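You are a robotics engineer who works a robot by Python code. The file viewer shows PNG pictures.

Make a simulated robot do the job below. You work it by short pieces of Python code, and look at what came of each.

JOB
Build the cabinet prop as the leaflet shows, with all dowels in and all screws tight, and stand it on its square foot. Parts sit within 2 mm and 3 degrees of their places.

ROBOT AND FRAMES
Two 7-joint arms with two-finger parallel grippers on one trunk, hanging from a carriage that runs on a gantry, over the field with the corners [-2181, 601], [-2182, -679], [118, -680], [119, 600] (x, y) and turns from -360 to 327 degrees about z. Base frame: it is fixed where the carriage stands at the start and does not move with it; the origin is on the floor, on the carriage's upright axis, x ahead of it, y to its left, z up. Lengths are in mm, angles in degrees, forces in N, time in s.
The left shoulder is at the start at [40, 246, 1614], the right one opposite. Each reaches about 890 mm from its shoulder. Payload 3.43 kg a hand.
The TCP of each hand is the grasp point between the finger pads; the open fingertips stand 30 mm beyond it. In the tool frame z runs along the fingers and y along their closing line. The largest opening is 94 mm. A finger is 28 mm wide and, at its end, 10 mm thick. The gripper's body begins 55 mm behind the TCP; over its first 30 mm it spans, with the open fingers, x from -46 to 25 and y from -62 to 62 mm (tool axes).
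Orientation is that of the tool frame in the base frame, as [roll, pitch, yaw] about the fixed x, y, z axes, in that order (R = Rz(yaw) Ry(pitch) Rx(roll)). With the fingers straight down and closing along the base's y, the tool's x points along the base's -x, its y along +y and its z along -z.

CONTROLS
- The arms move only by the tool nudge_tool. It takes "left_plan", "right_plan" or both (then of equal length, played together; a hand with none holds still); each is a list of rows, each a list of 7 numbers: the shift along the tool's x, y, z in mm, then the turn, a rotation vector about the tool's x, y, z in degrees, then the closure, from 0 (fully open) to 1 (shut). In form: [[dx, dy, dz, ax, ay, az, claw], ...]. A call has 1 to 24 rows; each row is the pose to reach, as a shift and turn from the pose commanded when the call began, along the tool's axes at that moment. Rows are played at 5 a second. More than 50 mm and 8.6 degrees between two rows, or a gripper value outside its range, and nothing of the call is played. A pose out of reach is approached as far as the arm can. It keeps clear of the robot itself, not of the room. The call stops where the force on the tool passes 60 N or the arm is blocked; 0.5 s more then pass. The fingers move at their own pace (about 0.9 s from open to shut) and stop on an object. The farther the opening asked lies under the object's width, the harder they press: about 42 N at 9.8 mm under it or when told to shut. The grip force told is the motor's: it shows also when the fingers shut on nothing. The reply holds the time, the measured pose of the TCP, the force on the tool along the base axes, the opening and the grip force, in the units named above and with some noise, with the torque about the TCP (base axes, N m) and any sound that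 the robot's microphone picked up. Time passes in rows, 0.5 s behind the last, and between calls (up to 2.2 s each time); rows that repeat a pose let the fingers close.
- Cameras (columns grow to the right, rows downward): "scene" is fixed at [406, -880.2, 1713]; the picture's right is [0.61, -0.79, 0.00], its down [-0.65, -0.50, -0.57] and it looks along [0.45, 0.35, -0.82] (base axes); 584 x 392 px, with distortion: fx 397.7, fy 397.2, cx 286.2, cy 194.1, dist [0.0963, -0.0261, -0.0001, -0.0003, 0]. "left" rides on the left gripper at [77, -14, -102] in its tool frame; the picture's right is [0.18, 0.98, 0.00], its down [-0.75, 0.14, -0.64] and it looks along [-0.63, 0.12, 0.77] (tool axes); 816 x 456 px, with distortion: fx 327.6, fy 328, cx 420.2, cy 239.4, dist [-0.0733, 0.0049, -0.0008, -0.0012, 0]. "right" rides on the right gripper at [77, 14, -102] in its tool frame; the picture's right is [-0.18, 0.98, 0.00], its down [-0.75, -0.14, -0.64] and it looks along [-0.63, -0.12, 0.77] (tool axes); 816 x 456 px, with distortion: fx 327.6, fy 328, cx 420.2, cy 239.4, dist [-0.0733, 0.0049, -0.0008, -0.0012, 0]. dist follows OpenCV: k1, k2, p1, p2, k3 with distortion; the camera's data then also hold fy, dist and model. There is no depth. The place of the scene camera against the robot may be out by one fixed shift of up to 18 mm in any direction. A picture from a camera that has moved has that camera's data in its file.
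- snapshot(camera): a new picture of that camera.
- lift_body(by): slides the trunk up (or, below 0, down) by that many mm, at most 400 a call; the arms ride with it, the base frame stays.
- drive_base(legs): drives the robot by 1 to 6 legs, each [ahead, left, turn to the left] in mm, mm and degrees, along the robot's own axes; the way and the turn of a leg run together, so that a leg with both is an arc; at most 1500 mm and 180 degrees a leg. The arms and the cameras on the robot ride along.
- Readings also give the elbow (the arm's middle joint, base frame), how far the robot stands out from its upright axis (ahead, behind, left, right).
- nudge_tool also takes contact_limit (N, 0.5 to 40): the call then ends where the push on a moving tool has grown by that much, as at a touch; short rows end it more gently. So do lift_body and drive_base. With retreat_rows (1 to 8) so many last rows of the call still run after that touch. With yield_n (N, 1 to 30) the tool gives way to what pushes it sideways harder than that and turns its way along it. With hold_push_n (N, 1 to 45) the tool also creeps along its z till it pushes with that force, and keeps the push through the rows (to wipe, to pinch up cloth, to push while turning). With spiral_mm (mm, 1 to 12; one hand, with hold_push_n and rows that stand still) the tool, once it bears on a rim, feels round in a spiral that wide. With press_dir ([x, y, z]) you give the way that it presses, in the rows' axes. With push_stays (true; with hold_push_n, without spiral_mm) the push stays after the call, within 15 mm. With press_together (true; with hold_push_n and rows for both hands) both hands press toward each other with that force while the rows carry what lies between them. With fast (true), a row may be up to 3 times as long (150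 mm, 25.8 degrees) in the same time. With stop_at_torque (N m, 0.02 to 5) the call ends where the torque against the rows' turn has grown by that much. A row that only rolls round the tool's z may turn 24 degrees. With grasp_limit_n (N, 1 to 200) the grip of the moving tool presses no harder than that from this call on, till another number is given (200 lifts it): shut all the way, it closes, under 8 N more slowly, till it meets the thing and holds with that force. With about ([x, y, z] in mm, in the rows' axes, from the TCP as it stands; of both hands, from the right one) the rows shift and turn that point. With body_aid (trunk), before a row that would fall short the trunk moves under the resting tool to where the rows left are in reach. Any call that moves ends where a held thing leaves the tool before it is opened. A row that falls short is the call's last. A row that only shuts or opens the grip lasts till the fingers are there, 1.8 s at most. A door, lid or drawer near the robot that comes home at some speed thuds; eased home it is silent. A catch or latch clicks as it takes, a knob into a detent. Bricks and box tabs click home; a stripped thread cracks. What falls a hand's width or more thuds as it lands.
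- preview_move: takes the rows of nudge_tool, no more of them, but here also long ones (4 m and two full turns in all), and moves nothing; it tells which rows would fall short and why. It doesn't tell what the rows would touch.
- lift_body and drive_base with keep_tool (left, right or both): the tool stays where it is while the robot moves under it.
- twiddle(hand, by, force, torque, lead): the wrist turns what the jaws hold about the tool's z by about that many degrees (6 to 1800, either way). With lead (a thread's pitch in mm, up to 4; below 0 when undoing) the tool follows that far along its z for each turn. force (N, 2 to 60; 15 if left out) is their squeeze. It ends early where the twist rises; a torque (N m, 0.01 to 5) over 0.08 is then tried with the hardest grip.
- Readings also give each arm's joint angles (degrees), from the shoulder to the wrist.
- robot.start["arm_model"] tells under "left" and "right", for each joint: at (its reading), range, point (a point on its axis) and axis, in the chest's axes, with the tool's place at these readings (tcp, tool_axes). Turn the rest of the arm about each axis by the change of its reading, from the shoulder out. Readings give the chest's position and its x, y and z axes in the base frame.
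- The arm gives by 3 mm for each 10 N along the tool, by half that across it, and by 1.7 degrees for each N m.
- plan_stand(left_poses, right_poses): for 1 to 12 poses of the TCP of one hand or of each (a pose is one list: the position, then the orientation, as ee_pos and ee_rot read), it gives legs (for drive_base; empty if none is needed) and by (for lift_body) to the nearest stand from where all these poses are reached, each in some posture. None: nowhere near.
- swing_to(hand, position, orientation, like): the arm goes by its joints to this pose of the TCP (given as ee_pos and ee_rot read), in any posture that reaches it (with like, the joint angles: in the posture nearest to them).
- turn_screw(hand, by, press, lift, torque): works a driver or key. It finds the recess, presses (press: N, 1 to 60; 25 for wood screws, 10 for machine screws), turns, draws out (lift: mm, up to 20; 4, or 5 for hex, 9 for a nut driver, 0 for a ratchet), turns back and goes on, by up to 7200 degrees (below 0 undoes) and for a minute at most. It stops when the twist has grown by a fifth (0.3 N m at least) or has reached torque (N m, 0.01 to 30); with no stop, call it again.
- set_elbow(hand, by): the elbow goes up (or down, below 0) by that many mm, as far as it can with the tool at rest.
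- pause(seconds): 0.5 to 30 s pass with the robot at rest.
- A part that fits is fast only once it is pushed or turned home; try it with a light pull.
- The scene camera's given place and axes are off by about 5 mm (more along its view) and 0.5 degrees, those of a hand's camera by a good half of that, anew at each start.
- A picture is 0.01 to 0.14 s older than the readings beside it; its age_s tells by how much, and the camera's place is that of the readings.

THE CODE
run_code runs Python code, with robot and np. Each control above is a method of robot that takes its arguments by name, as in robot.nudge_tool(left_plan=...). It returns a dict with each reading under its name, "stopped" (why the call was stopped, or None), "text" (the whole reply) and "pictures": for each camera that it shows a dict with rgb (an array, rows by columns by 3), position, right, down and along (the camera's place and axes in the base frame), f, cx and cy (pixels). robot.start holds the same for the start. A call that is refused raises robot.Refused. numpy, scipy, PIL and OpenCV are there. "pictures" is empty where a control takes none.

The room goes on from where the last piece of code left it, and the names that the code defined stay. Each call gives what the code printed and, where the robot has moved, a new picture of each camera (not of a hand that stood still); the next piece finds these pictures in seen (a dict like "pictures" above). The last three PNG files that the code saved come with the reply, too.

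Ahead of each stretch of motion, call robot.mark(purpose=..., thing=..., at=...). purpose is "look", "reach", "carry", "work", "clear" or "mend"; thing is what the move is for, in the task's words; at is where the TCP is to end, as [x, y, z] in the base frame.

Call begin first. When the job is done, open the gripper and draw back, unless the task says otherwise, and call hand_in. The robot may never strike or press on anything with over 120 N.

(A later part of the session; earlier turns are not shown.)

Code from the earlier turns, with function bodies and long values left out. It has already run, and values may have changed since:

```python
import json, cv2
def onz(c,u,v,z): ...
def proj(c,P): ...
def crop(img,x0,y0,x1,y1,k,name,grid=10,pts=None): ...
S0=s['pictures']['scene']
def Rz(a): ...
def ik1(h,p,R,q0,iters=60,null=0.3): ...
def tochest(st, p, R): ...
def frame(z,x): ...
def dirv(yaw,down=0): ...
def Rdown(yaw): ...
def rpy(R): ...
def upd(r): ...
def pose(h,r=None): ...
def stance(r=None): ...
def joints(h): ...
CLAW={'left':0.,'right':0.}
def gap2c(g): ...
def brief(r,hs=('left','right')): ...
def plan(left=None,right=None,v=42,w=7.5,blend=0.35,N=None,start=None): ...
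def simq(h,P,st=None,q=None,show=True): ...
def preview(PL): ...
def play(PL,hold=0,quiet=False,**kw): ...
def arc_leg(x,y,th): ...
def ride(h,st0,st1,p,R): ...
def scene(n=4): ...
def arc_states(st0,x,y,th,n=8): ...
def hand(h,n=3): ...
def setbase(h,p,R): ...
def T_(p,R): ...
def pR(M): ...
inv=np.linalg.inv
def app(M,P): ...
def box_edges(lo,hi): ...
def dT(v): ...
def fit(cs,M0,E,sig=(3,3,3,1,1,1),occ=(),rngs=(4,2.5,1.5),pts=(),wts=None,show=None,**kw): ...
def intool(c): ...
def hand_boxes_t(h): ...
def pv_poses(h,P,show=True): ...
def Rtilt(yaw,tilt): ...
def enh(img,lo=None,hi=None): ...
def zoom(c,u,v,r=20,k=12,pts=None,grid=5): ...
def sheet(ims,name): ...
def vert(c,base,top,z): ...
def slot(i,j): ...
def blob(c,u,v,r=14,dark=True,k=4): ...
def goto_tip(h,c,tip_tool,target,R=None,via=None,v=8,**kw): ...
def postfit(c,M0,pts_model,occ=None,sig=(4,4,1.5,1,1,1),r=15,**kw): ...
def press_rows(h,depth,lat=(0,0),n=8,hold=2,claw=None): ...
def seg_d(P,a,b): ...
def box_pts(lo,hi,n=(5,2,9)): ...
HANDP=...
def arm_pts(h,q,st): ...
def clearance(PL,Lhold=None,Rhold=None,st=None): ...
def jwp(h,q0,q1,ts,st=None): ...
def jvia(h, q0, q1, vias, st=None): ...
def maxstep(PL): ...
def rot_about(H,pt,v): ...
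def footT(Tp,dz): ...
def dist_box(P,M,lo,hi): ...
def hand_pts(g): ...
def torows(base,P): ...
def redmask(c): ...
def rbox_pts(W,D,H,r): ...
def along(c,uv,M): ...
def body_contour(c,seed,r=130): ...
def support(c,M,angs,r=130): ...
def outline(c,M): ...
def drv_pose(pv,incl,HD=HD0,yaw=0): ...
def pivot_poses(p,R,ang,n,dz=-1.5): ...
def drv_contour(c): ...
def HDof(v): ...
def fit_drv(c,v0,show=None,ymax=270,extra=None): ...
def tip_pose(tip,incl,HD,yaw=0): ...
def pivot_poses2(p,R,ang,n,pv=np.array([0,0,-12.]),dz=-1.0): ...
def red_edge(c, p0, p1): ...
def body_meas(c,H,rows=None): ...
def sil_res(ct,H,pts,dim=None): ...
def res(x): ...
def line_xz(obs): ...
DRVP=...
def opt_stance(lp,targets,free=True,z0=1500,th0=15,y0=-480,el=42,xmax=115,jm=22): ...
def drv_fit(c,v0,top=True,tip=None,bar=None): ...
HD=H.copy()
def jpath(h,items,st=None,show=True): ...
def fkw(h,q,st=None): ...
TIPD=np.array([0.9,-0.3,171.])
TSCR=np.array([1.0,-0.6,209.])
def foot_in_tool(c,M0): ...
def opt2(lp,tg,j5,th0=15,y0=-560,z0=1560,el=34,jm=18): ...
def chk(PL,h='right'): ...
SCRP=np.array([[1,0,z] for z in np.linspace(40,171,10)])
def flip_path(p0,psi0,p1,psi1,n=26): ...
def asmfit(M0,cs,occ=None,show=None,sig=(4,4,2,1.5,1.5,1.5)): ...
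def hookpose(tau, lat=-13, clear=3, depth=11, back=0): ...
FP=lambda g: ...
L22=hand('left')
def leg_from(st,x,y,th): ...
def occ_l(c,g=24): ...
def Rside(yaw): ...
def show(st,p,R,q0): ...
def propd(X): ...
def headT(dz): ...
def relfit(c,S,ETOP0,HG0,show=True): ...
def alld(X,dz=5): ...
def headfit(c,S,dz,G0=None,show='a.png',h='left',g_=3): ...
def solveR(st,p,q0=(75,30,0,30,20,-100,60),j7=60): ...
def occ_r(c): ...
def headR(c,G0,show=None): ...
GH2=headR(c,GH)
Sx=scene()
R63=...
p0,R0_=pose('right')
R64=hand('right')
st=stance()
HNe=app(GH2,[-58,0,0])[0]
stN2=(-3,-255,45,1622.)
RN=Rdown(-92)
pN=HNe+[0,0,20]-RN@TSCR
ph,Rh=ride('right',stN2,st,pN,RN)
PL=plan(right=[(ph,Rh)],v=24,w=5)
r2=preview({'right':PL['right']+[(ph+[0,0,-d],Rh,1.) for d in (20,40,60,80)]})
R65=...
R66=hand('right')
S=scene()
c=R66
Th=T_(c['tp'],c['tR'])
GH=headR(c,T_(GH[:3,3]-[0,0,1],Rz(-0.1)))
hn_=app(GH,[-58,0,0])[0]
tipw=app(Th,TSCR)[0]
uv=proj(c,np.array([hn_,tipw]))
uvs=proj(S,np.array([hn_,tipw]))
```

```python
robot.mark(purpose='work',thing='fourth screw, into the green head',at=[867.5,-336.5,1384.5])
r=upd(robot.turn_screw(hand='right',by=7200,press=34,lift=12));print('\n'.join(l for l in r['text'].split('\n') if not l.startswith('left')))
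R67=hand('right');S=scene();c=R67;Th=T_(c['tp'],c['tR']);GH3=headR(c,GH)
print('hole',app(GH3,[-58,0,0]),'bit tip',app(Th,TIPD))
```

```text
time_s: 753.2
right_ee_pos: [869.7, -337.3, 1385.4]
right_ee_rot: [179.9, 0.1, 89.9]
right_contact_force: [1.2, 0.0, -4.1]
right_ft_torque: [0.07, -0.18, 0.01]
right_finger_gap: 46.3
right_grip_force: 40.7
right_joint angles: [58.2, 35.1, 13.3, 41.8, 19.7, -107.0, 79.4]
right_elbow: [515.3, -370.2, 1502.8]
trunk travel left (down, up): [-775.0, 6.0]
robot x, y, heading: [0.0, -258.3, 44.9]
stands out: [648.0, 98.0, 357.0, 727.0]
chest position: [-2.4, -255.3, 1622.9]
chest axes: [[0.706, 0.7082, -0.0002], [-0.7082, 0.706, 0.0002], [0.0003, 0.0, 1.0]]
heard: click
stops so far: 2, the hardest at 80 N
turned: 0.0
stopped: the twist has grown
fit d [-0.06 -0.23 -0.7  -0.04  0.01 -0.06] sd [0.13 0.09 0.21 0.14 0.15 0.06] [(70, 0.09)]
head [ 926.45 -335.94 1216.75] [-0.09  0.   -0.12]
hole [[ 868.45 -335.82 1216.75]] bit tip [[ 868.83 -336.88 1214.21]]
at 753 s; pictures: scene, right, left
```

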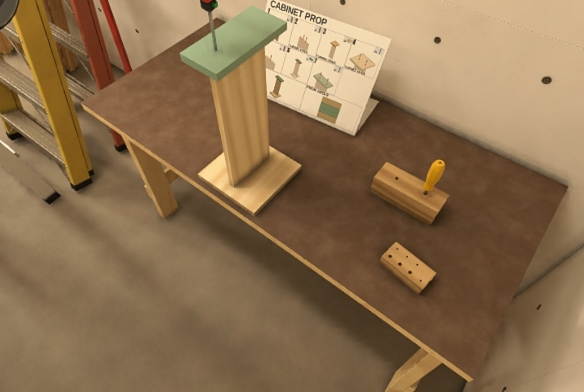

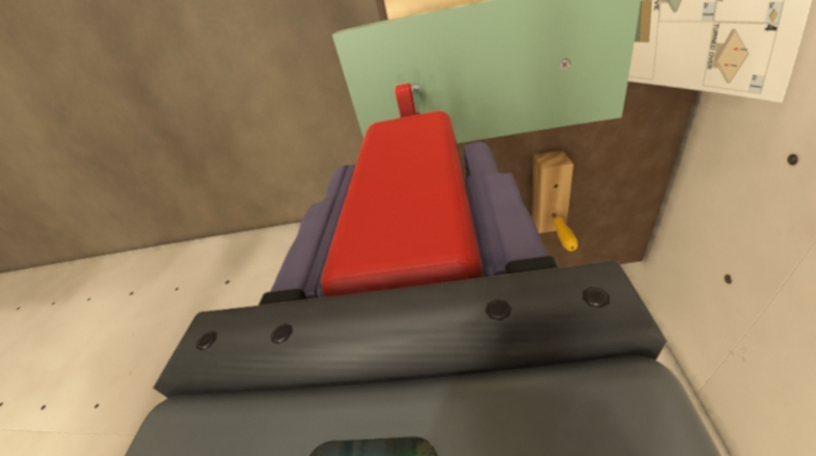

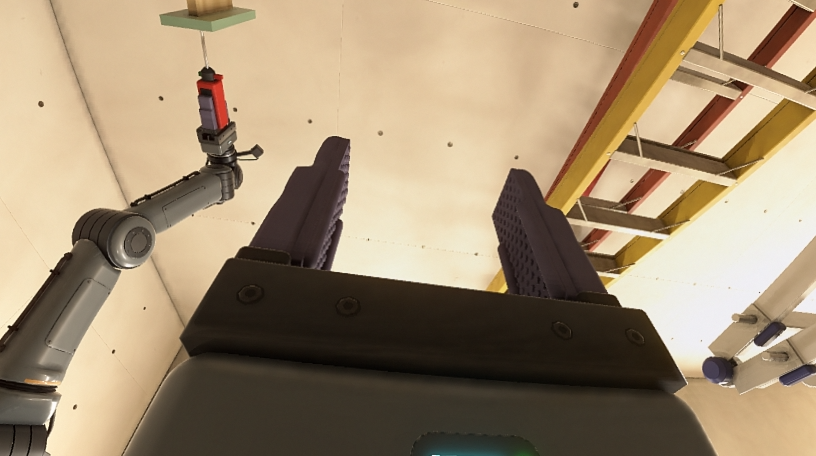

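```python
st=stance();Q=Rz(st[2]);o=np.array([st[0],st[1],st[3]])
def cw(p,R,st=None):
    st=st or stance();Q=Rz(st[2]);return Q@np.array(p,float)+[st[0],st[1],st[3]],Q@R
GL=-96.  # left TCP below the driver's top
for (xd,yd,zr,yw) in ((464,46,-430,-45),(480,-30,-430,-45),(480,-60,-400,-35),(500,-20,-400,-30),(470,0,-450,-30),(520,-40,-380,-25)):
    qr,e1=ik1('right',np.array([xd,yd,zr],float),Rdown(yw),[20,5,-35,80,20,-100,60],iters=120)
    ql,e2=ik1('left',np.array([xd,yd,zr+46.7+GL]),frame(dirv(yw),[0,0,-1]),joints('left'),iters=120)
    print((xd,yd,zr,yw),'R',qr.round(),round(e1,1),'L',ql.round(),round(e2,1))
RKH=onz(L22,424,29.5,829.3);print('rack hole',RKH)
for hd,z in ((-50,1130),(-55,1130),(-55,1180),(-62,1180)):
    o_=[];q=np.array([30,30,0,50,10,10,10.])
    for dz in (85,0):
        q,e=ik1('left',*tochest((113,-675,hd,z),[1129,-708.5,986+GL+dz],frame(dirv(-5),[0,0,-1])),q,iters=120);o_.append((q.round().astype(int).tolist(),round(e,1)))
    print(hd,z,*o_)
```

```text
(464, 46, -430, -45) R [  21.  -10.  -40.   81.   23. -105.   63.] 0.0 L [ -8.   3.  -6.  80. -41.  15. -11.] 0.0
(480, -30, -430, -45) R [  19.   -5.  -32.   88.   21. -107.   57.] 0.0 L [ -3.   3. -21.  76. -25.  17.  -6.] 0.0
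(480, -60, -400, -35) R [  18.   -3.  -29.   94.   16. -112.   48.] 0.0 L [ -5.   2. -34.  83.  -1.  13.  -1.] 0.0
(500, -20, -400, -30) R [  23.   -7.  -32.   85.   21. -110.   42.] 0.0 L [ -5.   3. -29.  83.  -1.  13.  -0.] 0.0
(470, 0, -450, -30) R [  18.   -7.  -35.   84.   21. -104.   45.] 0.0 L [ -9.   2. -26.  77.  -5.  21.  -3.] 0.0
(520, -40, -380, -25) R [  26.   -6.  -29.   85.   20. -112.   35.] 0.0 L [ -0.   2. -38.  82.  14.   9.   4.] 0.0
rack hole [1127.25 -706.72  829.3 ]
-50 1130 ([39, 33, 10, 55, 15, -16, 15], np.float64(0.0)) ([39, 31, 10, 42, 16, -3, 17], np.float64(0.0))
-55 1130 ([30, 38, 16, 61, 14, -18, 18], np.float64(0.0)) ([30, 35, 15, 49, 16, -6, 20], np.float64(0.0))
-55 1180 ([30, 36, 16, 55, 15, -12, 19], np.float64(0.0)) ([34, 34, 14, 38, 17, 3, 20], np.float64(0.0))
-62 1180 ([17, 41, 25, 61, 15, -14, 24], np.float64(0.0)) ([20, 39, 22, 46, 18, -1, 25], np.float64(0.0))
at 753 s; pictures: none, as the robot has not moved
```

```python
xd,yd,zr,yw=490,-20,-440,-38
pr_,Rr_=cw([xd,yd,zr],Rdown(yw));pl_,Rl_=cw([xd,yd,zr+46.7+GL],frame(dirv(yw),[0,0,-1]));ppre=pl_-90*Rl_[:,2]
qr,e=ik1('right',np.array([xd,yd,zr],float),Rdown(yw),[20,-5,-35,84,20,-105,55],iters=120);print(qr.round(),pr_,ppre)
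setbase('right',R67['tp'],R67['tR']);p0,R0_=pose('right');qa,e=ik1('right',*tochest(stance(),p0+[0,0,32],R0_),joints('right'),null=0.02)
V=jvia('right',qa,qr,[(0.18,(790,-270,1412)),(0.5,(640,-150,1310)),(0.8,(480,-10,1215))])
for p,R in V: print(p.round(),R[:,2].round(2))
PL=plan(right=[(p0+[0,0,32],R0_)]+V+[(pr_,Rr_)],left=[(ppre,Rl_,gap2c(70))],v=42,w=7);maxstep(PL);preview(PL);simq('right',PL['right']);simq('left',PL['left'])
cl=[int(alld(app(T_(p,R),np.vstack([SCRP,app(HD,DRVP),HANDP])),0)) for p,R,c in PL['right']];print(cl)
clearance(PL,Rhold=np.vstack([SCRP,app(HD,DRVP)]))
PL2={'right':PL['right'][::2]+[PL['right'][-1]]*4,'left':PL['left'][::2]+[PL['left'][-1]]+[(ppre+(pl_-ppre)*t,Rl_,gap2c(70)) for t in (.5,1)]+[(pl_,Rl_,gap2c(46))]};preview(PL2)
```

```text
[  20.   -7.  -33.   83.   23. -105.   49.] [ 358.8    76.41 1182.9 ] [ 269.46   65.6  1133.6 ]
[ 790. -270. 1412.] [ 0.43 -0.16 -0.89]
[ 640. -150. 1310.] [ 0.41 -0.04 -0.91]
[ 480.  -10. 1215.] [ 0.14  0.04 -0.99]
{'left': (np.float64(3.7), np.float64(0.3), 22), 'right': (np.float64(41.5), np.float64(6.9), 22)}
preview: every row is in reach
right rows 22 err 0.0 min margins [ 80.  15. 119.  37.  63.   2.  93.] end q [  19.   -8.  -28.   84.    7. -104.   60.]
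left rows 22 err 0.0 min margins [ 48.  22. 135.  57.  27.  96. 155.] end q [-17.   3. -12.  86. -28.  19. -11.]
[4, 22, 25, 27, 30, 31, 25, 28, 57, 95, 139, 185, 226, 266, 307, 336, 365, 397, 432, 468, 497, 507]
clearance hand-hand, hand-arm [(748, 585), (741, 575), (711, 555), (677, 540), (645, 529), (609, 519), (567, 508), (520, 494), (476, 477), (433, 457), (393, 433), (354, 406), (317, 373), (280, 337), (243, 301), (209, 267), (178, 233), (148, 201), (105, 173), (66, 150), (39, 135), (29, 131)]
preview: every row is in reach
at 753 s; pictures: scene
```

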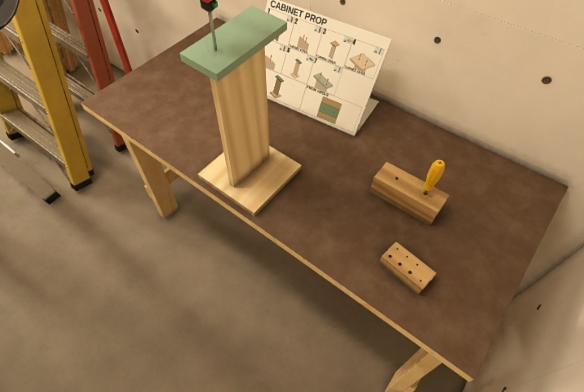

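```python
robot.mark(purpose='carry',thing='driver to the left hand, on its way back to the rack',at=[float(x) for x in pr_])
r=play(PL,hold=1)
L46=hand('left');R68=hand('right');S=scene()
TDw=T_(R68['tp'],R68['tR'])@HD;print('driver in left tool',inv(T_(L46['tp'],L46['tR']))@TDw)
EDR=box_edges([-20,-20.8,-108],[20,20.8,0])
X=app(TDw,[[-20,-20.8,-108],[-20,20.8,-108],[-20,-20.8,0],[-20,20.8,0],[-30.5,0,-117.6],[0,0,-217.7],[-14,28,-77.2],[-14,-28,-77.2]]);uv=proj(L46,X);print(uv)
crop(L46['rgb'],300,0,560,300,3,'a.png',20,uv)
uvs=proj(S,app(GH3,[[-58,0,0],[58,0,0]]));sheet([zoom(S,*uvs[0],14,14),zoom(S,*uvs[1],14,14)],'b.png')
```

```text
t 758.1 stopped: None | stance [  -2.3 -255.4   44.9 1622.4]
  left [268.2, 65.6, 1133.6] [-27.5, 89.8, -20.9] F [0.3, 0.5, 0.6] T [0.04, 0.04, 0.01] gap 69.9 grip 0.1 q [-17.2, -9.4, 4.9, 83.5, -46.8, 12.0, -22.9]
  right [356.7, 74.1, 1184.7] [179.9, -0.1, -173.0] F [0.5, -0.5, -3.8] T [-0.02, -0.01, 0.0] gap 46.3 grip 40.3 q [18.6, -7.6, -28.8, 84.6, 10.6, -104.6, 57.4]
  >> left joints allow a turn about the tool's z of: [220.0, -10.0]
  >> right joints allow a turn about the tool's z of: [160.0, -30.0]
  >> stops so far: 2, the hardest at 80 N
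driver in left tool [[  0.01  -0.    -1.   -97.09]
 [  0.01   1.    -0.    -1.43]
 [  1.    -0.01   0.01  88.14]
 [  0.     0.     0.     1.  ]]
[[ 387.65  118.82]
 [ 464.63  133.47]
 [ 369.1   263.73]
 [ 425.05  271.5 ]
 [ 430.81  115.49]
 [ 479.44 -145.11]
 [ 461.45  179.35]
 [ 369.81  163.46]]
at 758 s; pictures: scene, right, left, a.png, b.png
```

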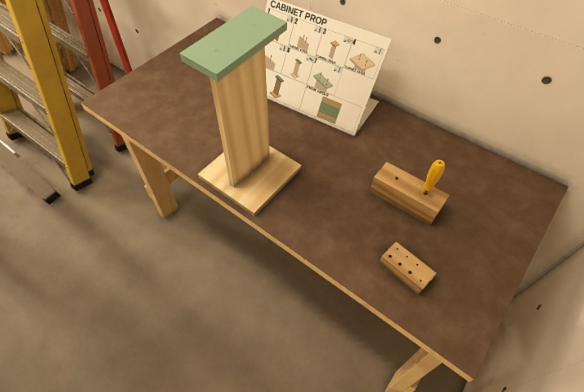

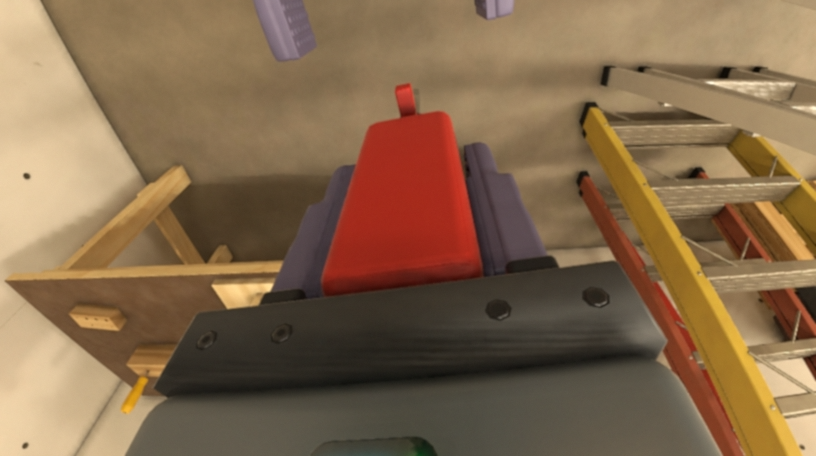

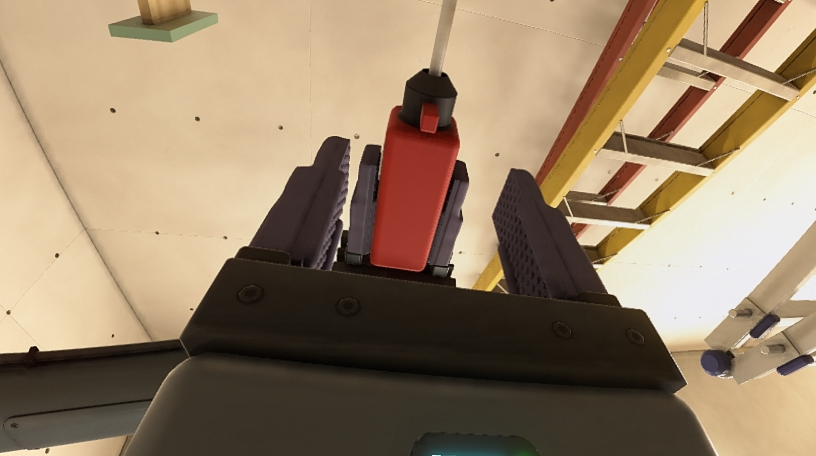

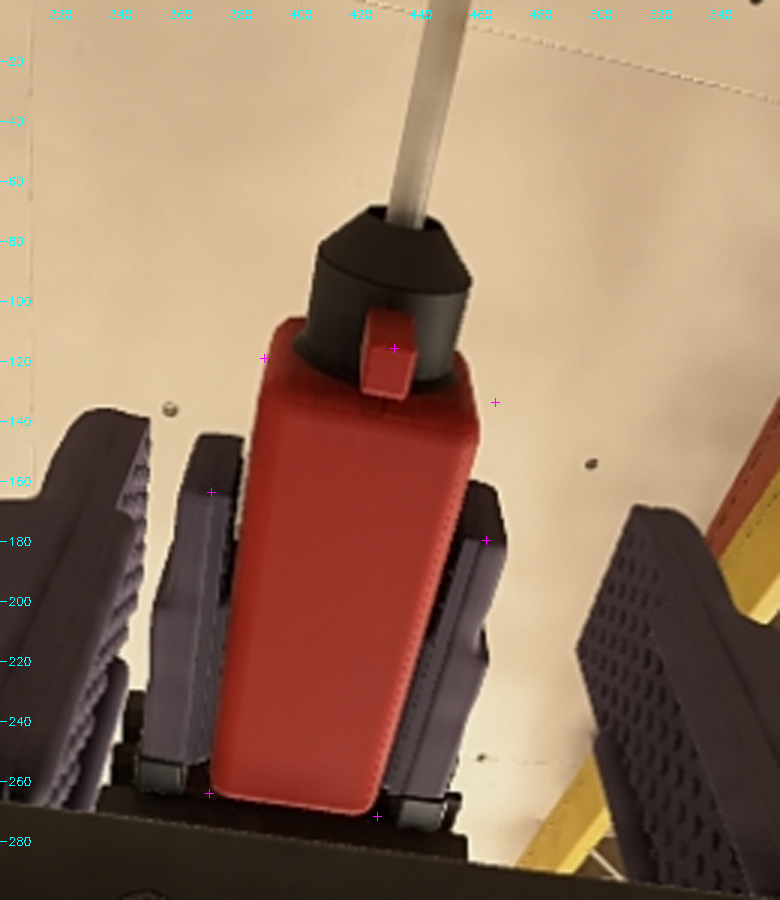

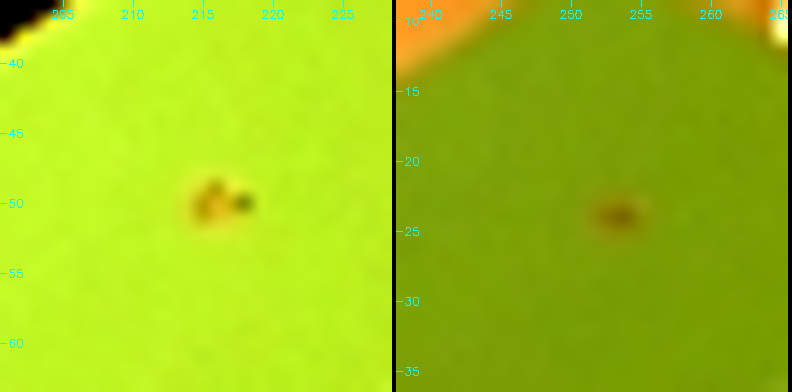

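```python
Tl=T_(L46['tp'],L46['tR']);pg=app(TDw,[0,0,-95.7])[0];Rg=TDw[:3,:3]@np.array([[0,0,1.],[0,1,0],[-1,0,0]]);print(pg,Rg)
setbase('left',L46['tp'],L46['tR'])
robot.mark(purpose='reach',thing='driver (take it over)',at=[float(x) for x in pg])
r=play(plan(left=[(pg-45*Rg[:,2],Rg,gap2c(68)),(pg,Rg,gap2c(64))],v=14),hold=1)
L47=hand('left');R69=hand('right')
TDw=T_(R69['tp'],R69['tR'])@HD;print('driver in left tool',inv(T_(L47['tp'],L47['tR']))@TDw);brief(r,('right',))
X=app(TDw,[[-20,-20.8,-108],[-20,20.8,-108],[-30.5,0,-117.6],[0,0,-140],[0,0,-150]]);uv=proj(L47,X)
crop(L47['rgb'],300,0,580,300,3,'a.png',20,uv);
```

```text
[ 356.32   74.11 1135.45] [[-0.   -0.12  0.99]
 [-0.    0.99  0.12]
 [-1.    0.   -0.  ]]
t 760.7 stopped: None | stance [  -1.  -257.9   44.9 1620.7]
  left [355.9, 74.3, 1134.6] [139.6, 89.9, 146.5] F [0.2, -0.6, 0.2] T [-0.01, 0.03, -0.01] gap 64.0 grip 0.0 q [-6.3, -10.0, -3.8, 73.1, -35.7, 12.5, -21.7]
  >> left joints allow a turn about the tool's z of: [240.0, -10.0]
  >> stops so far: 2, the hardest at 80 N
driver in left tool [[  0.     0.    -1.   -96.62]
 [  0.     1.     0.     0.15]
 [  1.    -0.     0.    -0.33]
 [  0.     0.     0.     1.  ]]
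t 760.7 stopped: None | stance [  -1.  -257.9   44.9 1620.7]
  right [356.9, 74.1, 1184.8] [179.9, -0.1, -173.0] F [-0.9, 0.2, -4.3] T [0.01, -0.01, -0.01] gap 46.3 grip 40.6 q [18.6, -7.6, -28.8, 84.7, 10.6, -104.7, 57.4]
  >> left joints allow a turn about the tool's z of: [240.0, -10.0]
  >> stops so far: 2, the hardest at 80 N
at 761 s; pictures: scene, left, a.png
```

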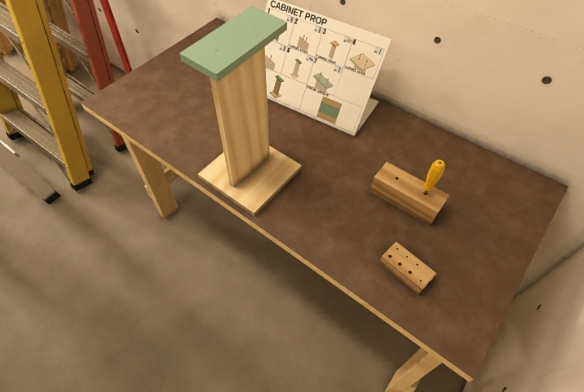

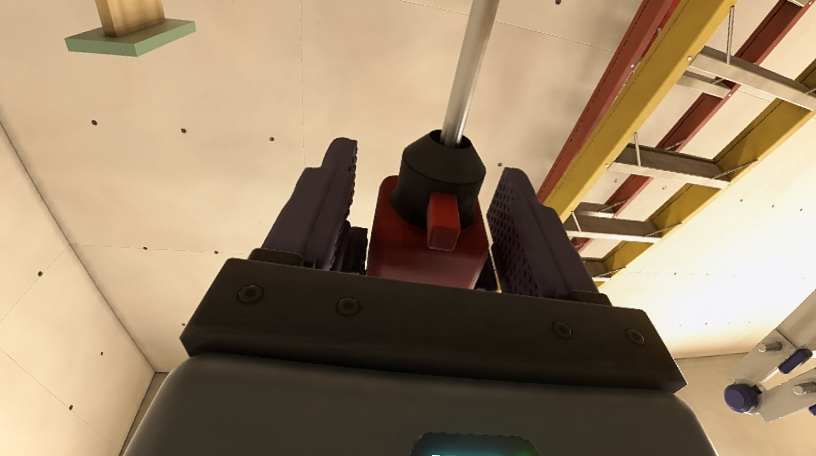

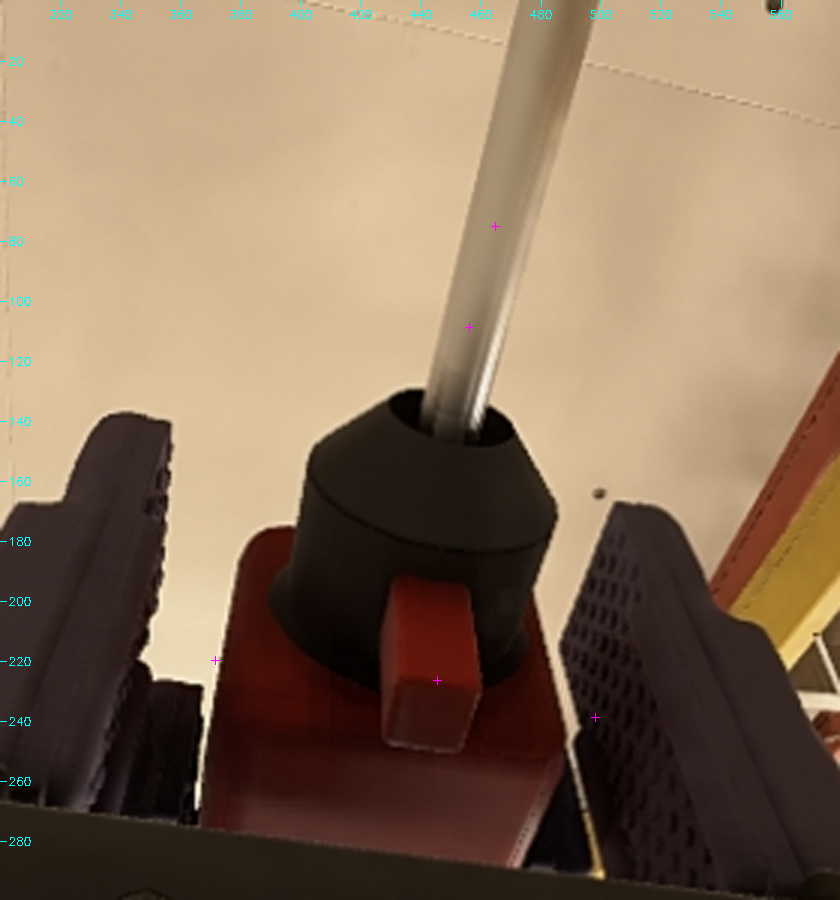

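```python
setbase('left',L47['tp'],L47['tR']);p0,R0_=pose('left');pg=p0+[0,0,1.8]
r=play({'left':[(pg,R0_,CLAW['left'])]+[(pg,R0_,1.)]*3});brief(r,('right',))
L48=hand('left');R70=hand('right')
HDL=inv(T_(L48['tp'],L48['tR']))@T_(R70['tp'],R70['tR'])@HD;print(HDL)
```

```text
t 762.0 stopped: None | stance [  -1.  -257.9   44.9 1620.7]
  left [356.2, 74.5, 1135.5] [133.9, 89.9, 141.2] F [-0.5, 0.6, 0.4] T [0.02, -0.06, 0.11] gap 45.9 grip 41.8 q [-6.7, -10.2, -3.7, 73.8, -35.4, 12.2, -21.6]
  >> left joints allow a turn about the tool's z of: [240.0, -10.0]
  >> stops so far: 2, the hardest at 80 N
t 762.0 stopped: None | stance [  -1.  -257.9   44.9 1620.7]
  right [356.9, 74.0, 1184.7] [179.9, -0.1, -173.2] F [0.3, 0.4, -3.4] T [-0.02, 0.04, -0.07] gap 46.3 grip 40.4 q [18.6, -7.6, -28.8, 84.7, 10.6, -104.7, 57.5]
  >> left joints allow a turn about the tool's z of: [240.0, -10.0]
  >> stops so far: 2, the hardest at 80 N
[[  0.     0.    -1.   -96.2 ]
 [ -0.01   1.     0.    -0.46]
 [  1.     0.01   0.    -0.3 ]
 [  0.     0.     0.     1.  ]]
at 762 s; pictures: scene, left
```

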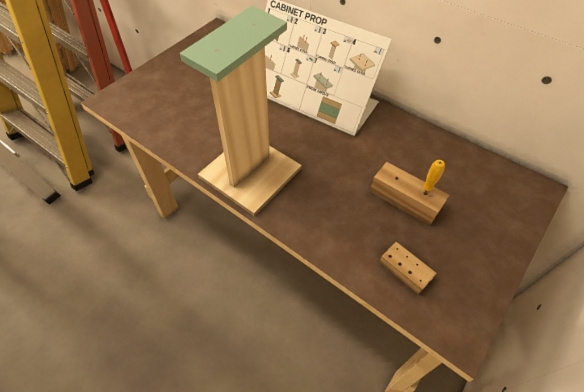

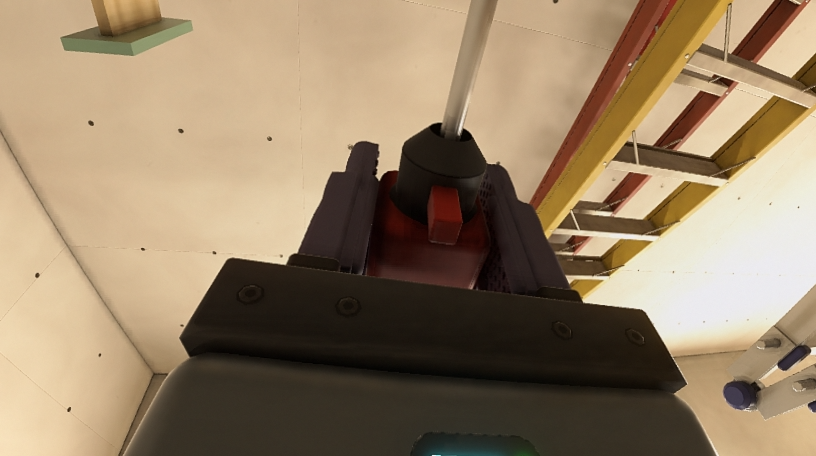

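```python
setbase('left',L48['tp'],L48['tR']);setbase('right',R70['tp'],R70['tR'])
p0,R0_=pose('right');pl0,Rl0=pose('left');c85=gap2c(88)
CL=CLAW['right'];CLAW['right']=c85
W=[(p0+62*Rl0[:,2]+[0,0,22],R0_,c85),(*cw([470,-190,-430],Rdown(-45)),c85),(*cw([330,-275,-480],Rdown(-55)),c85)]
PR_=[(p0,R0_,c85)]+plan(right=W,v=30,w=6)['right'];CLAW['right']=CL
n=len(PR_);pe,Re=cw([480,240,-470],frame(dirv(5),[0,0,-1]))
PL_=[(pl0,Rl0,1.)]*5+plan(left=[(pe,Re,1.)],N=n-5)['left']
PL={'right':PR_,'left':PL_};maxstep(PL);r=preview(PL);simq('right',PR_);simq('left',PL_)
DB=app(HDL,box_pts([-20,-21,-108],[20,21,0],(3,3,6)))
print([int(dist_box(app(T_(*a[:2]),np.vstack([FP(88),HANDP[24:]])),T_(*b[:2])@HDL,[-20,-21,-108],[20,21,0])) for a,b in zip(PR_,PL_)])
```

```text
{'right': (np.float64(28.7), np.float64(1.7), 16), 'left': (np.float64(28.4), np.float64(4.7), 16)}
preview: every row is in reach
right rows 16 err 0.0 min margins [ 49.  15. 117.  25.  67.   6. 116.] end q [ -17.    2.    1.  119.   11. -102.   44.]
left rows 16 err 0.0 min margins [ 47.  18. 125.  53.  56.  97. 157.] end q [-19.   2.  -8.  91.  14.  17.   4.]
[8, 10, 18, 25, 32, 40, 60, 107, 157, 204, 248, 292, 336, 381, 416, 428]
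at 762 s; pictures: scene
```

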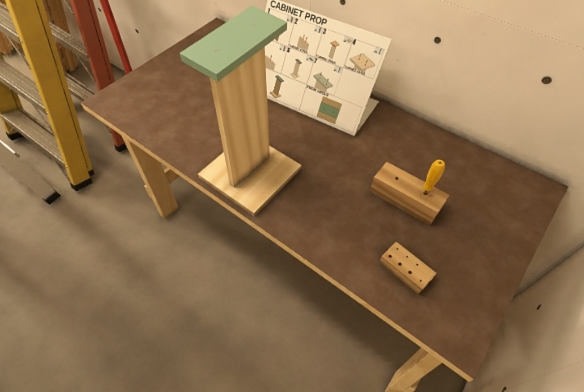

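```python
robot.mark(purpose='clear',thing='right hand lets go of the driver',at=[float(x) for x in PR_[-1][0]])
r=play({'right':PR_[:1]});brief(r,('left',))
if r['right_finger_gap']>75 and 40<r['left_finger_gap']<48:
    r=play({'right':PR_[1:],'left':PL_[1:]})
L49=hand('left');R71=hand('right')
X=app(T_(L49['tp'],L49['tR'])@HDL,[[-30.5,0,-117.6],[0,0,-140],[0,0,-150],[0,0,-165]]);uv=proj(L49,X)
crop(L49['rgb'],340,0,560,300,2,'a.png',20,uv);
```

```text
t 763.0 stopped: None | stance [  -1.  -257.9   44.9 1620.7]
  right [356.6, 75.7, 1185.4] [179.9, -0.1, -173.3] F [-0.4, 0.9, 1.3] T [0.03, 0.01, 0.0] gap 88.5 grip 0.2 q [18.8, -7.7, -28.8, 84.4, 10.7, -104.7, 57.6]
  >> right joints allow a turn about the tool's z of: [160.0, -30.0]
  >> stops so far: 2, the hardest at 80 N
t 763.0 stopped: None | stance [  -1.  -257.9   44.9 1620.7]
  left [355.6, 75.0, 1135.7] [142.4, 89.8, 149.4] F [-1.3, -0.1, 0.2] T [-0.06, -0.02, 0.01] gap 45.9 grip 42.3 q [-6.6, -10.1, -3.8, 73.6, -35.5, 12.2, -21.6]
  >> right joints allow a turn about the tool's z of: [160.0, -30.0]
  >> stops so far: 2, the hardest at 80 N
t 766.5 stopped: None | stance [  -0.9 -257.9   44.9 1620.7]
  right [428.3, -219.0, 1139.8] [179.9, 0.0, 170.4] F [0.3, -0.1, -0.7] T [-0.02, -0.03, 0.0] gap 88.5 grip 0.1 q [-16.8, 1.7, 1.8, 118.3, 11.4, -101.8, 42.3]
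  left [170.0, 250.4, 1152.1] [125.3, 89.6, 175.5] F [-0.6, 0.1, -2.9] T [-0.02, -0.05, 0.02] gap 45.9 grip 41.8 q [-19.1, -11.4, 7.7, 91.8, -6.1, 17.8, -10.3]
  >> left joints allow a turn about the tool's z of: [200.0, 0.0]
  >> right joints allow a turn about the tool's z of: [160.0, -40.0]
  >> stops so far: 2, the hardest at 80 N
at 766 s; pictures: scene, right, left, a.png
```

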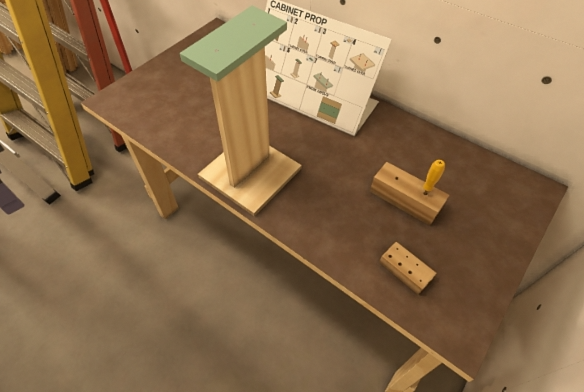

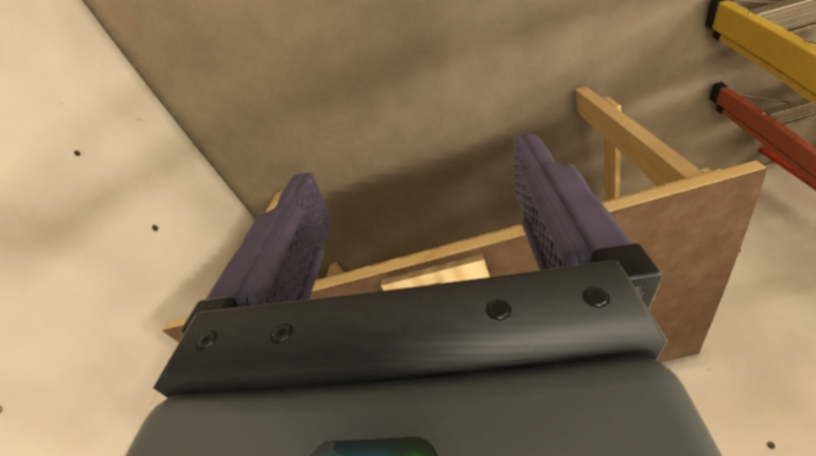

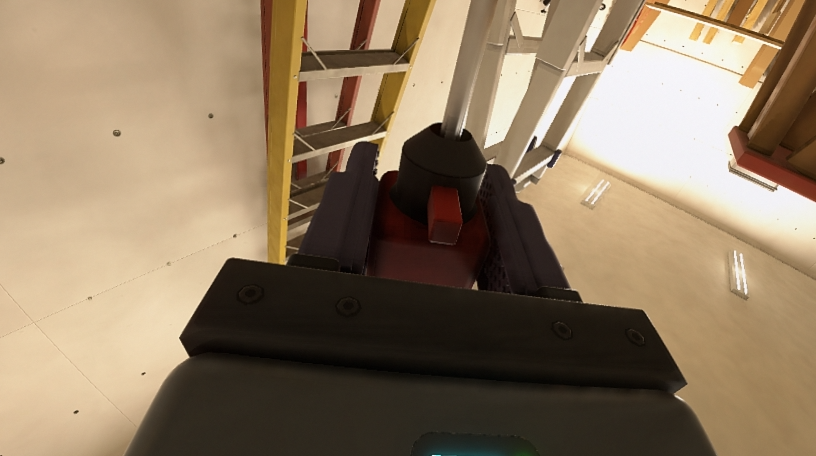

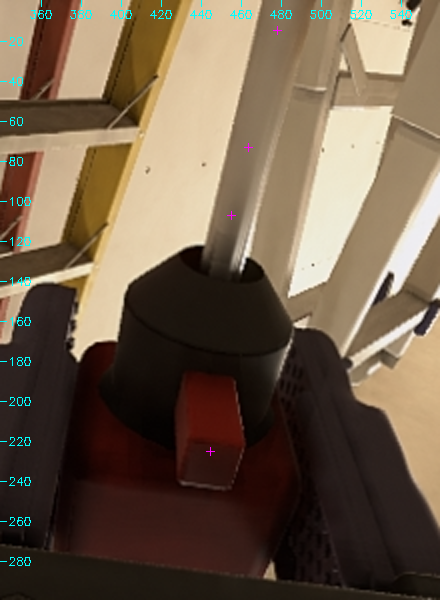

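```python
st0=stance();m1=(30,-470,-63);m2=(111,-673,-63)
print(max(s_[0] for s_ in arc_states(st0,*m1,n=12)),[ride('left',st0,s_,*pose('left'))[0].round().tolist() for s_ in arc_states(st0,*m1,n=5)],ride('right',st0,(*m2,st0[3]),*pose('right'))[0].round())
robot.mark(purpose='carry',thing='driver back to its rack',at=[1128,-708,890])
r=upd(robot.drive_base(legs=[leg_from(st0,*m1),leg_from(m1,*m2)]));brief(r)
RKH=np.array([1128.0,-707.6,829.5]);TIPLD=app(HDL,[-0.4,0,-220])[0];print(TIPLD)
Rk=frame(dirv(-4),[0,0,-1]);pk=RKH+[0,0,-66]-Rk@TIPLD;DZ=1620.7-1228
q,e=ik1('left',*tochest(stance(),pk+[0,0,DZ],Rk),[24,38,20,33,19,8,25],iters=100);print(pk,q.round(),e)
setbase('left',*pose('left'));qa=joints('left')
for t in np.linspace(0,1,5):
    p,R=fkw('left',qa+(q-qa)*t);print(round(t,2),p.round(),R[:,2].round(2),R[:,0].round(2))
PL=plan(left=[(pk+[0,0,DZ],Rk)],v=42,w=6);maxstep(PL);preview(PL);simq('left',PL['left'])
```

```text
69.9016045863525 [[384.0, 121.0, 1152.0], [535.0, -78.0, 1152.0], [602.0, -319.0, 1152.0], [577.0, -567.0, 1152.0], [461.0, -789.0, 1152.0]] [   16. -1093.  1140.]
t 773.7 stopped: None | stance [ 110.8 -669.7  -62.8 1621.7]
  left [538.3, -989.2, 1150.9] [124.3, 89.8, 66.5] F [-0.4, -0.2, -3.2] T [0.0, 0.0, -0.02] gap 45.9 grip 41.7 q [-19.5, -6.8, 2.0, 91.8, 0.9, 18.0, -5.8]
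  right [12.3, -1092.3, 1139.6] [-179.7, -0.2, 62.5] F [-0.9, -0.2, 0.8] T [-0.02, 0.03, 0.03] gap 88.5 grip 0.0 q [-16.6, 2.0, 1.5, 118.1, 11.3, -102.1, 42.7]
  >> stops so far: 2, the hardest at 80 N
  >> cut short: leg 1
[123.8   -0.64  -0.88]
[1128.92 -707.03  887.3 ] [29. 38. 20. 28. 20. 11. 25.] 7.29274084098668e-05
0.0 [ 540. -989. 1153.] [ 0.53 -0.85 -0.  ] [ 0.    0.01 -1.  ]
0.25 [ 684. -975. 1112.] [ 0.63 -0.78 -0.07] [ 0.03  0.11 -0.99]
0.5 [ 857. -927. 1128.] [ 0.78 -0.62 -0.08] [ 0.03  0.17 -0.99]
0.75 [1017. -837. 1194.] [ 0.92 -0.38 -0.04] [ 0.01  0.13 -0.99]
1.0 [1129. -707. 1280.] [ 1.   -0.07 -0.  ] [-0.  0. -1.]
{'left': (np.float64(41.5), np.float64(3.3), 18)}
preview: every row is in reach
left rows 18 err 0.0 min margins [ 47.  21. 118.  27.  68.  97. 152.] end q [29. 37. 28. 29. 16. 13. 18.]
at 774 s; pictures: scene, right, left
```

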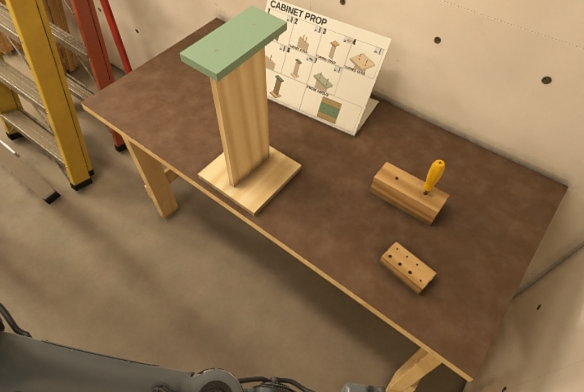

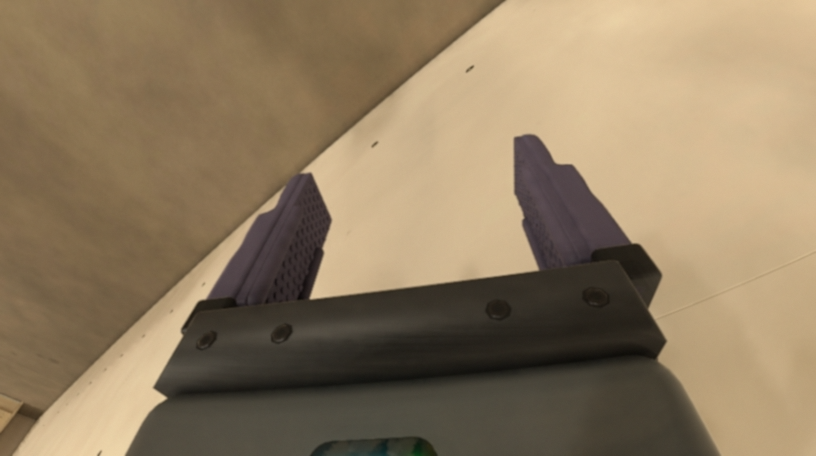

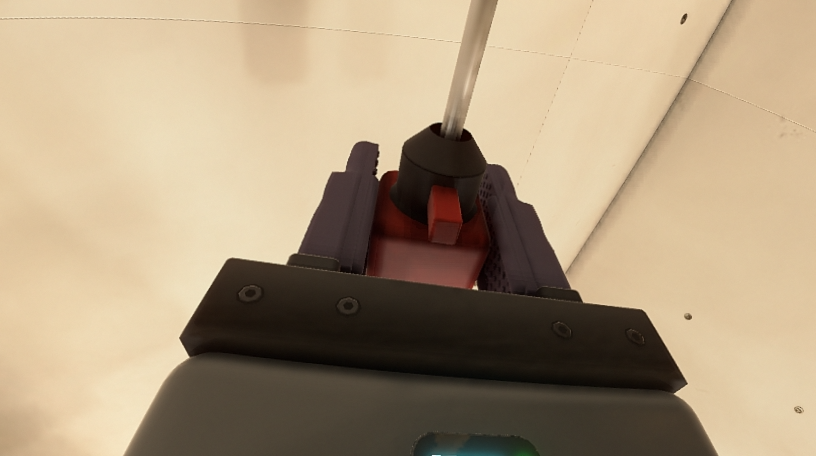

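```python
r=play(PL)
if not r['stopped']:
    r=upd(robot.lift_body(by=float(pk[2]+66+16-pose('left')[0][2])));brief(r,('left',))
L50=hand('left');S=scene();Th=T_(L50['tp'],L50['tR']);tipw=app(Th,TIPLD)[0];print('tip',tipw)
uvs=proj(S,np.array([tipw,RKH,tipw+[0,0,40]]));print(uvs)
sheet([zoom(S,*uvs[0],24,12,uvs),zoom(Sx,*uvs[0],24,12,uvs)],'a.png')
```

```text
t 778.2 stopped: None | stance [ 110.9 -670.1  -62.8 1621.7]
  left [1129.3, -706.9, 1283.1] [21.4, 89.6, 17.4] F [0.5, -0.1, -4.5] T [-0.03, 0.01, -0.01] gap 45.9 grip 41.6 q [30.1, 35.3, 35.5, 30.0, 11.2, 14.1, 9.3]
  >> left joints allow a turn about the tool's z of: [330.0, -280.0]
  >> stops so far: 2, the hardest at 80 N
t 782.5 stopped: None | stance [ 108.9 -670.7  -62.8 1308.4]
  left [1130.8, -707.2, 970.3] [27.0, 89.6, 23.0] F [-0.6, 0.2, -2.8] T [-0.01, -0.03, 0.02] gap 45.9 grip 41.7 q [30.0, 35.4, 35.0, 30.1, 11.5, 13.9, 9.9]
  >> stops so far: 2, the hardest at 80 N
tip [1130.65 -706.81  846.49]
[[398.2  173.21]
 [396.52 177.69]
 [401.81 163.99]]
at 782 s; pictures: scene, right, left, a.png
```

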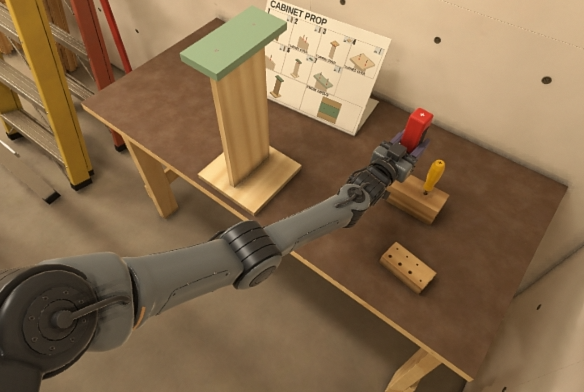

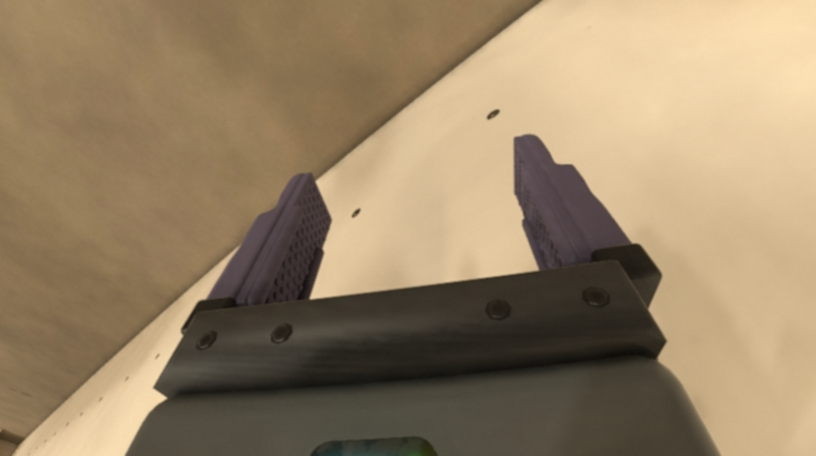

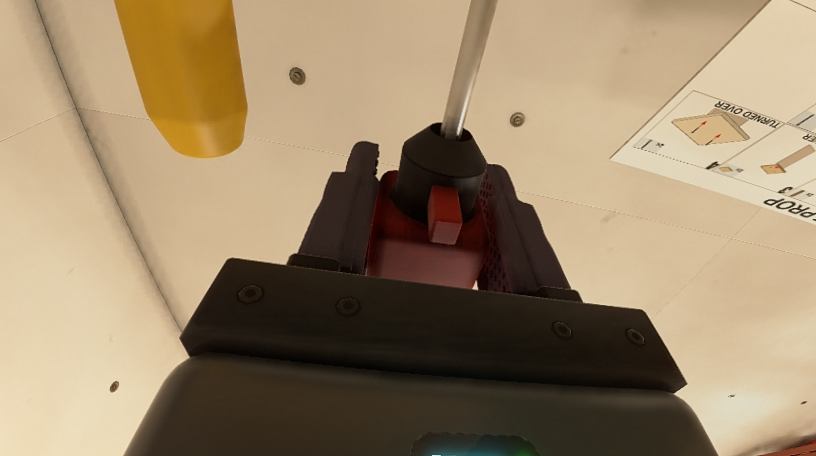

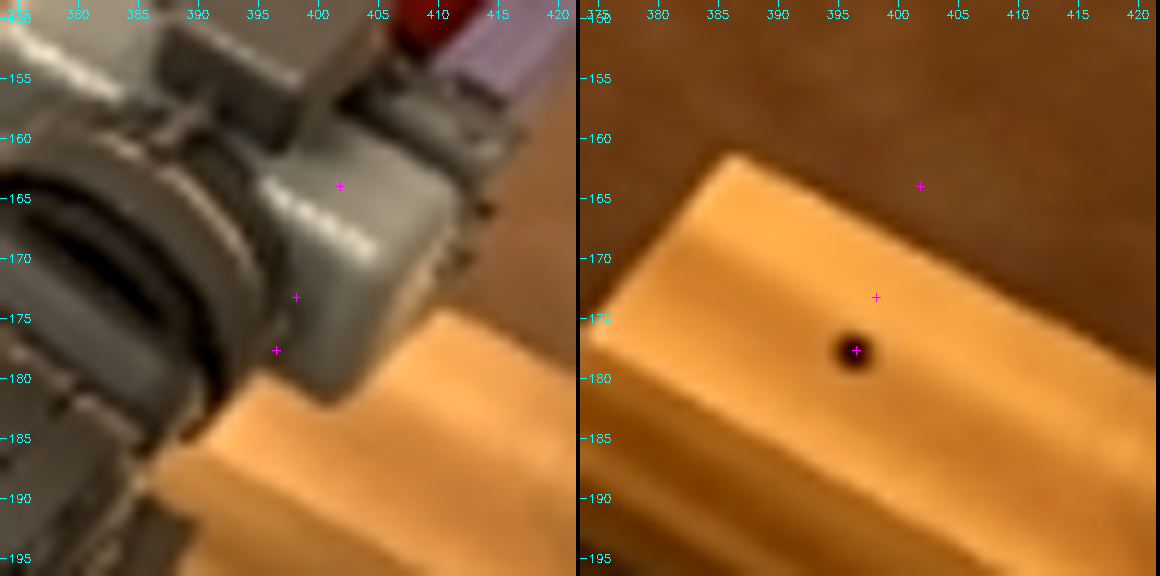

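```python
RKH=np.array([1127.9,-707.5,829.5])
r=goto_tip('left',L50,TIPLD,RKH+[0,0,11],R=Rk,v=3,hold=1)
p,R=pose('left');print('tip',p+R@TIPLD)
r=upd(robot.lift_body(by=float(886.5-p[2]),contact_limit=6));brief(r,('left',))
p,R=pose('left');print('tip',p+R@TIPLD,'top',app(T_(p,R)@HDL,[0,0,0]))
L51=hand('left');S=scene()
```

```text
t 783.9 stopped: None | stance [ 108.9 -670.8  -62.8 1308.3]
  left [1128.5, -708.5, 963.7] [-114.3, 89.8, -118.1] F [0.2, -0.4, -4.5] T [0.02, 0.01, -0.03] gap 45.9 grip 41.8 q [30.1, 35.1, 35.1, 29.5, 11.5, 14.3, 10.0]
  >> left joints allow a turn about the tool's z of: [280.0, -280.0]
  >> stops so far: 2, the hardest at 80 N
tip [1127.37 -709.46  839.9 ]
t 789.3 stopped: None | stance [ 110.7 -671.8  -62.8 1232.8]
  left [1129.4, -709.0, 888.8] [-171.9, 89.6, -175.7] F [0.4, 0.3, 1.3] T [0.04, 0.06, 0.0] gap 45.9 grip 41.5 q [30.0, 35.0, 35.9, 30.0, 10.9, 13.7, 9.1]
  >> stops so far: 2, the hardest at 80 N
tip [1127.62 -709.64  765.01] top [[1129.74 -709.39  985.  ]]
at 789 s; pictures: scene, right, left
```

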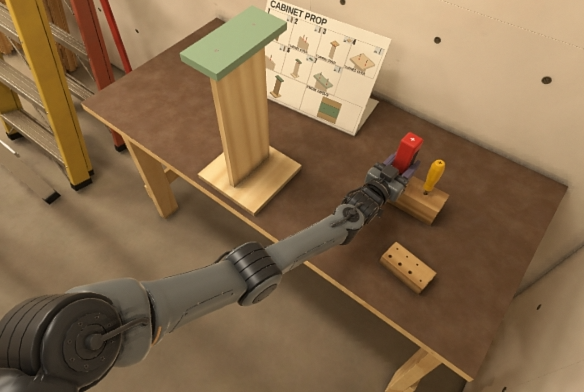

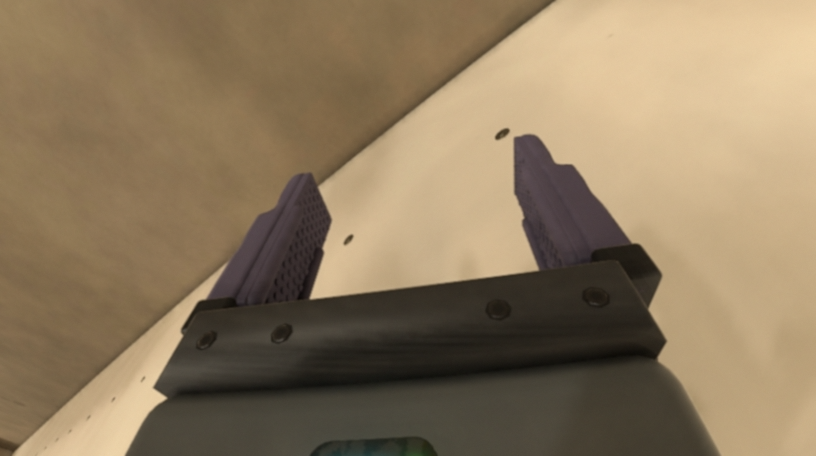

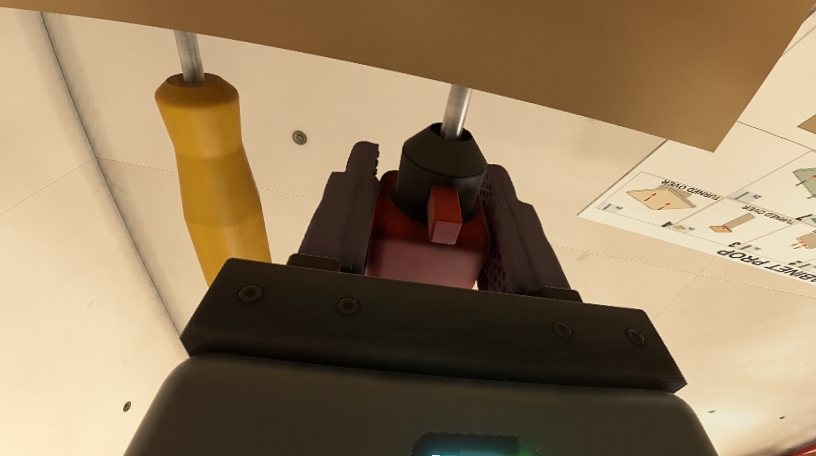

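```python
setbase('left',L51['tp'],L51['tR']);p0,R0_=pose('left');c64=gap2c(64)
pe=np.array([860.,-690,960]);robot.mark(purpose='clear',thing='driver in its rack',at=[float(x) for x in pe])
CL=CLAW['left'];CLAW['left']=c64
P=[(p0,R0_,c64)]+plan(left=[(p0-75*R0_[:,2]+[0,0,1],R0_,c64),(p0-130*R0_[:,2]+[0,0,12],R0_,c64),(pe,R0_,0.)],v=24,w=5)['left'];CLAW['left']=CL
PL={'left':P};maxstep(PL);r=preview(PL)
if 'every row is in reach' in r['text']:
    r=play(PL,hold=1);brief(r,('right',))
S=scene();L52=hand('left')
a=np.asarray(S['rgb']).astype(np.uint8);b=np.asarray(S0['rgb'] if isinstance(S0,dict) else S0).astype(np.uint8)
sheet([cv2.resize(x[100:310,350:480],None,fx=4,fy=4,interpolation=cv2.INTER_CUBIC) for x in (b,a)],'a.png')
```

```text
{'left': (np.float64(23.4), np.float64(0.0), 15)}
preview: every row is in reach
t 794.2 stopped: None | stance [ 110.5 -671.8  -62.8 1232.7]
  left [858.6, -687.7, 957.0] [-158.3, 89.7, -162.2] F [0.4, -0.4, -0.2] T [-0.02, 0.01, 0.02] gap 92.7 grip 0.1 q [-12.3, -0.1, 37.9, 114.2, 22.3, -16.4, 1.7]
  >> left joints allow a turn about the tool's z of: [210.0, -100.0]
  >> stops so far: 2, the hardest at 80 N
t 794.2 stopped: None | stance [ 110.5 -671.8  -62.8 1232.7]
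  right [12.3, -1091.6, 749.4] [-179.7, -0.2, 62.4] F [-0.6, 0.2, 0.0] T [0.0, 0.0, -0.02] gap 88.5 grip 0.1 q [-16.6, 2.0, 1.6, 117.8, 11.4, -101.8, 42.6]
  >> left joints allow a turn about the tool's z of: [210.0, -100.0]
  >> stops so far: 2, the hardest at 80 N
at 794 s; pictures: scene, left, a.png
```

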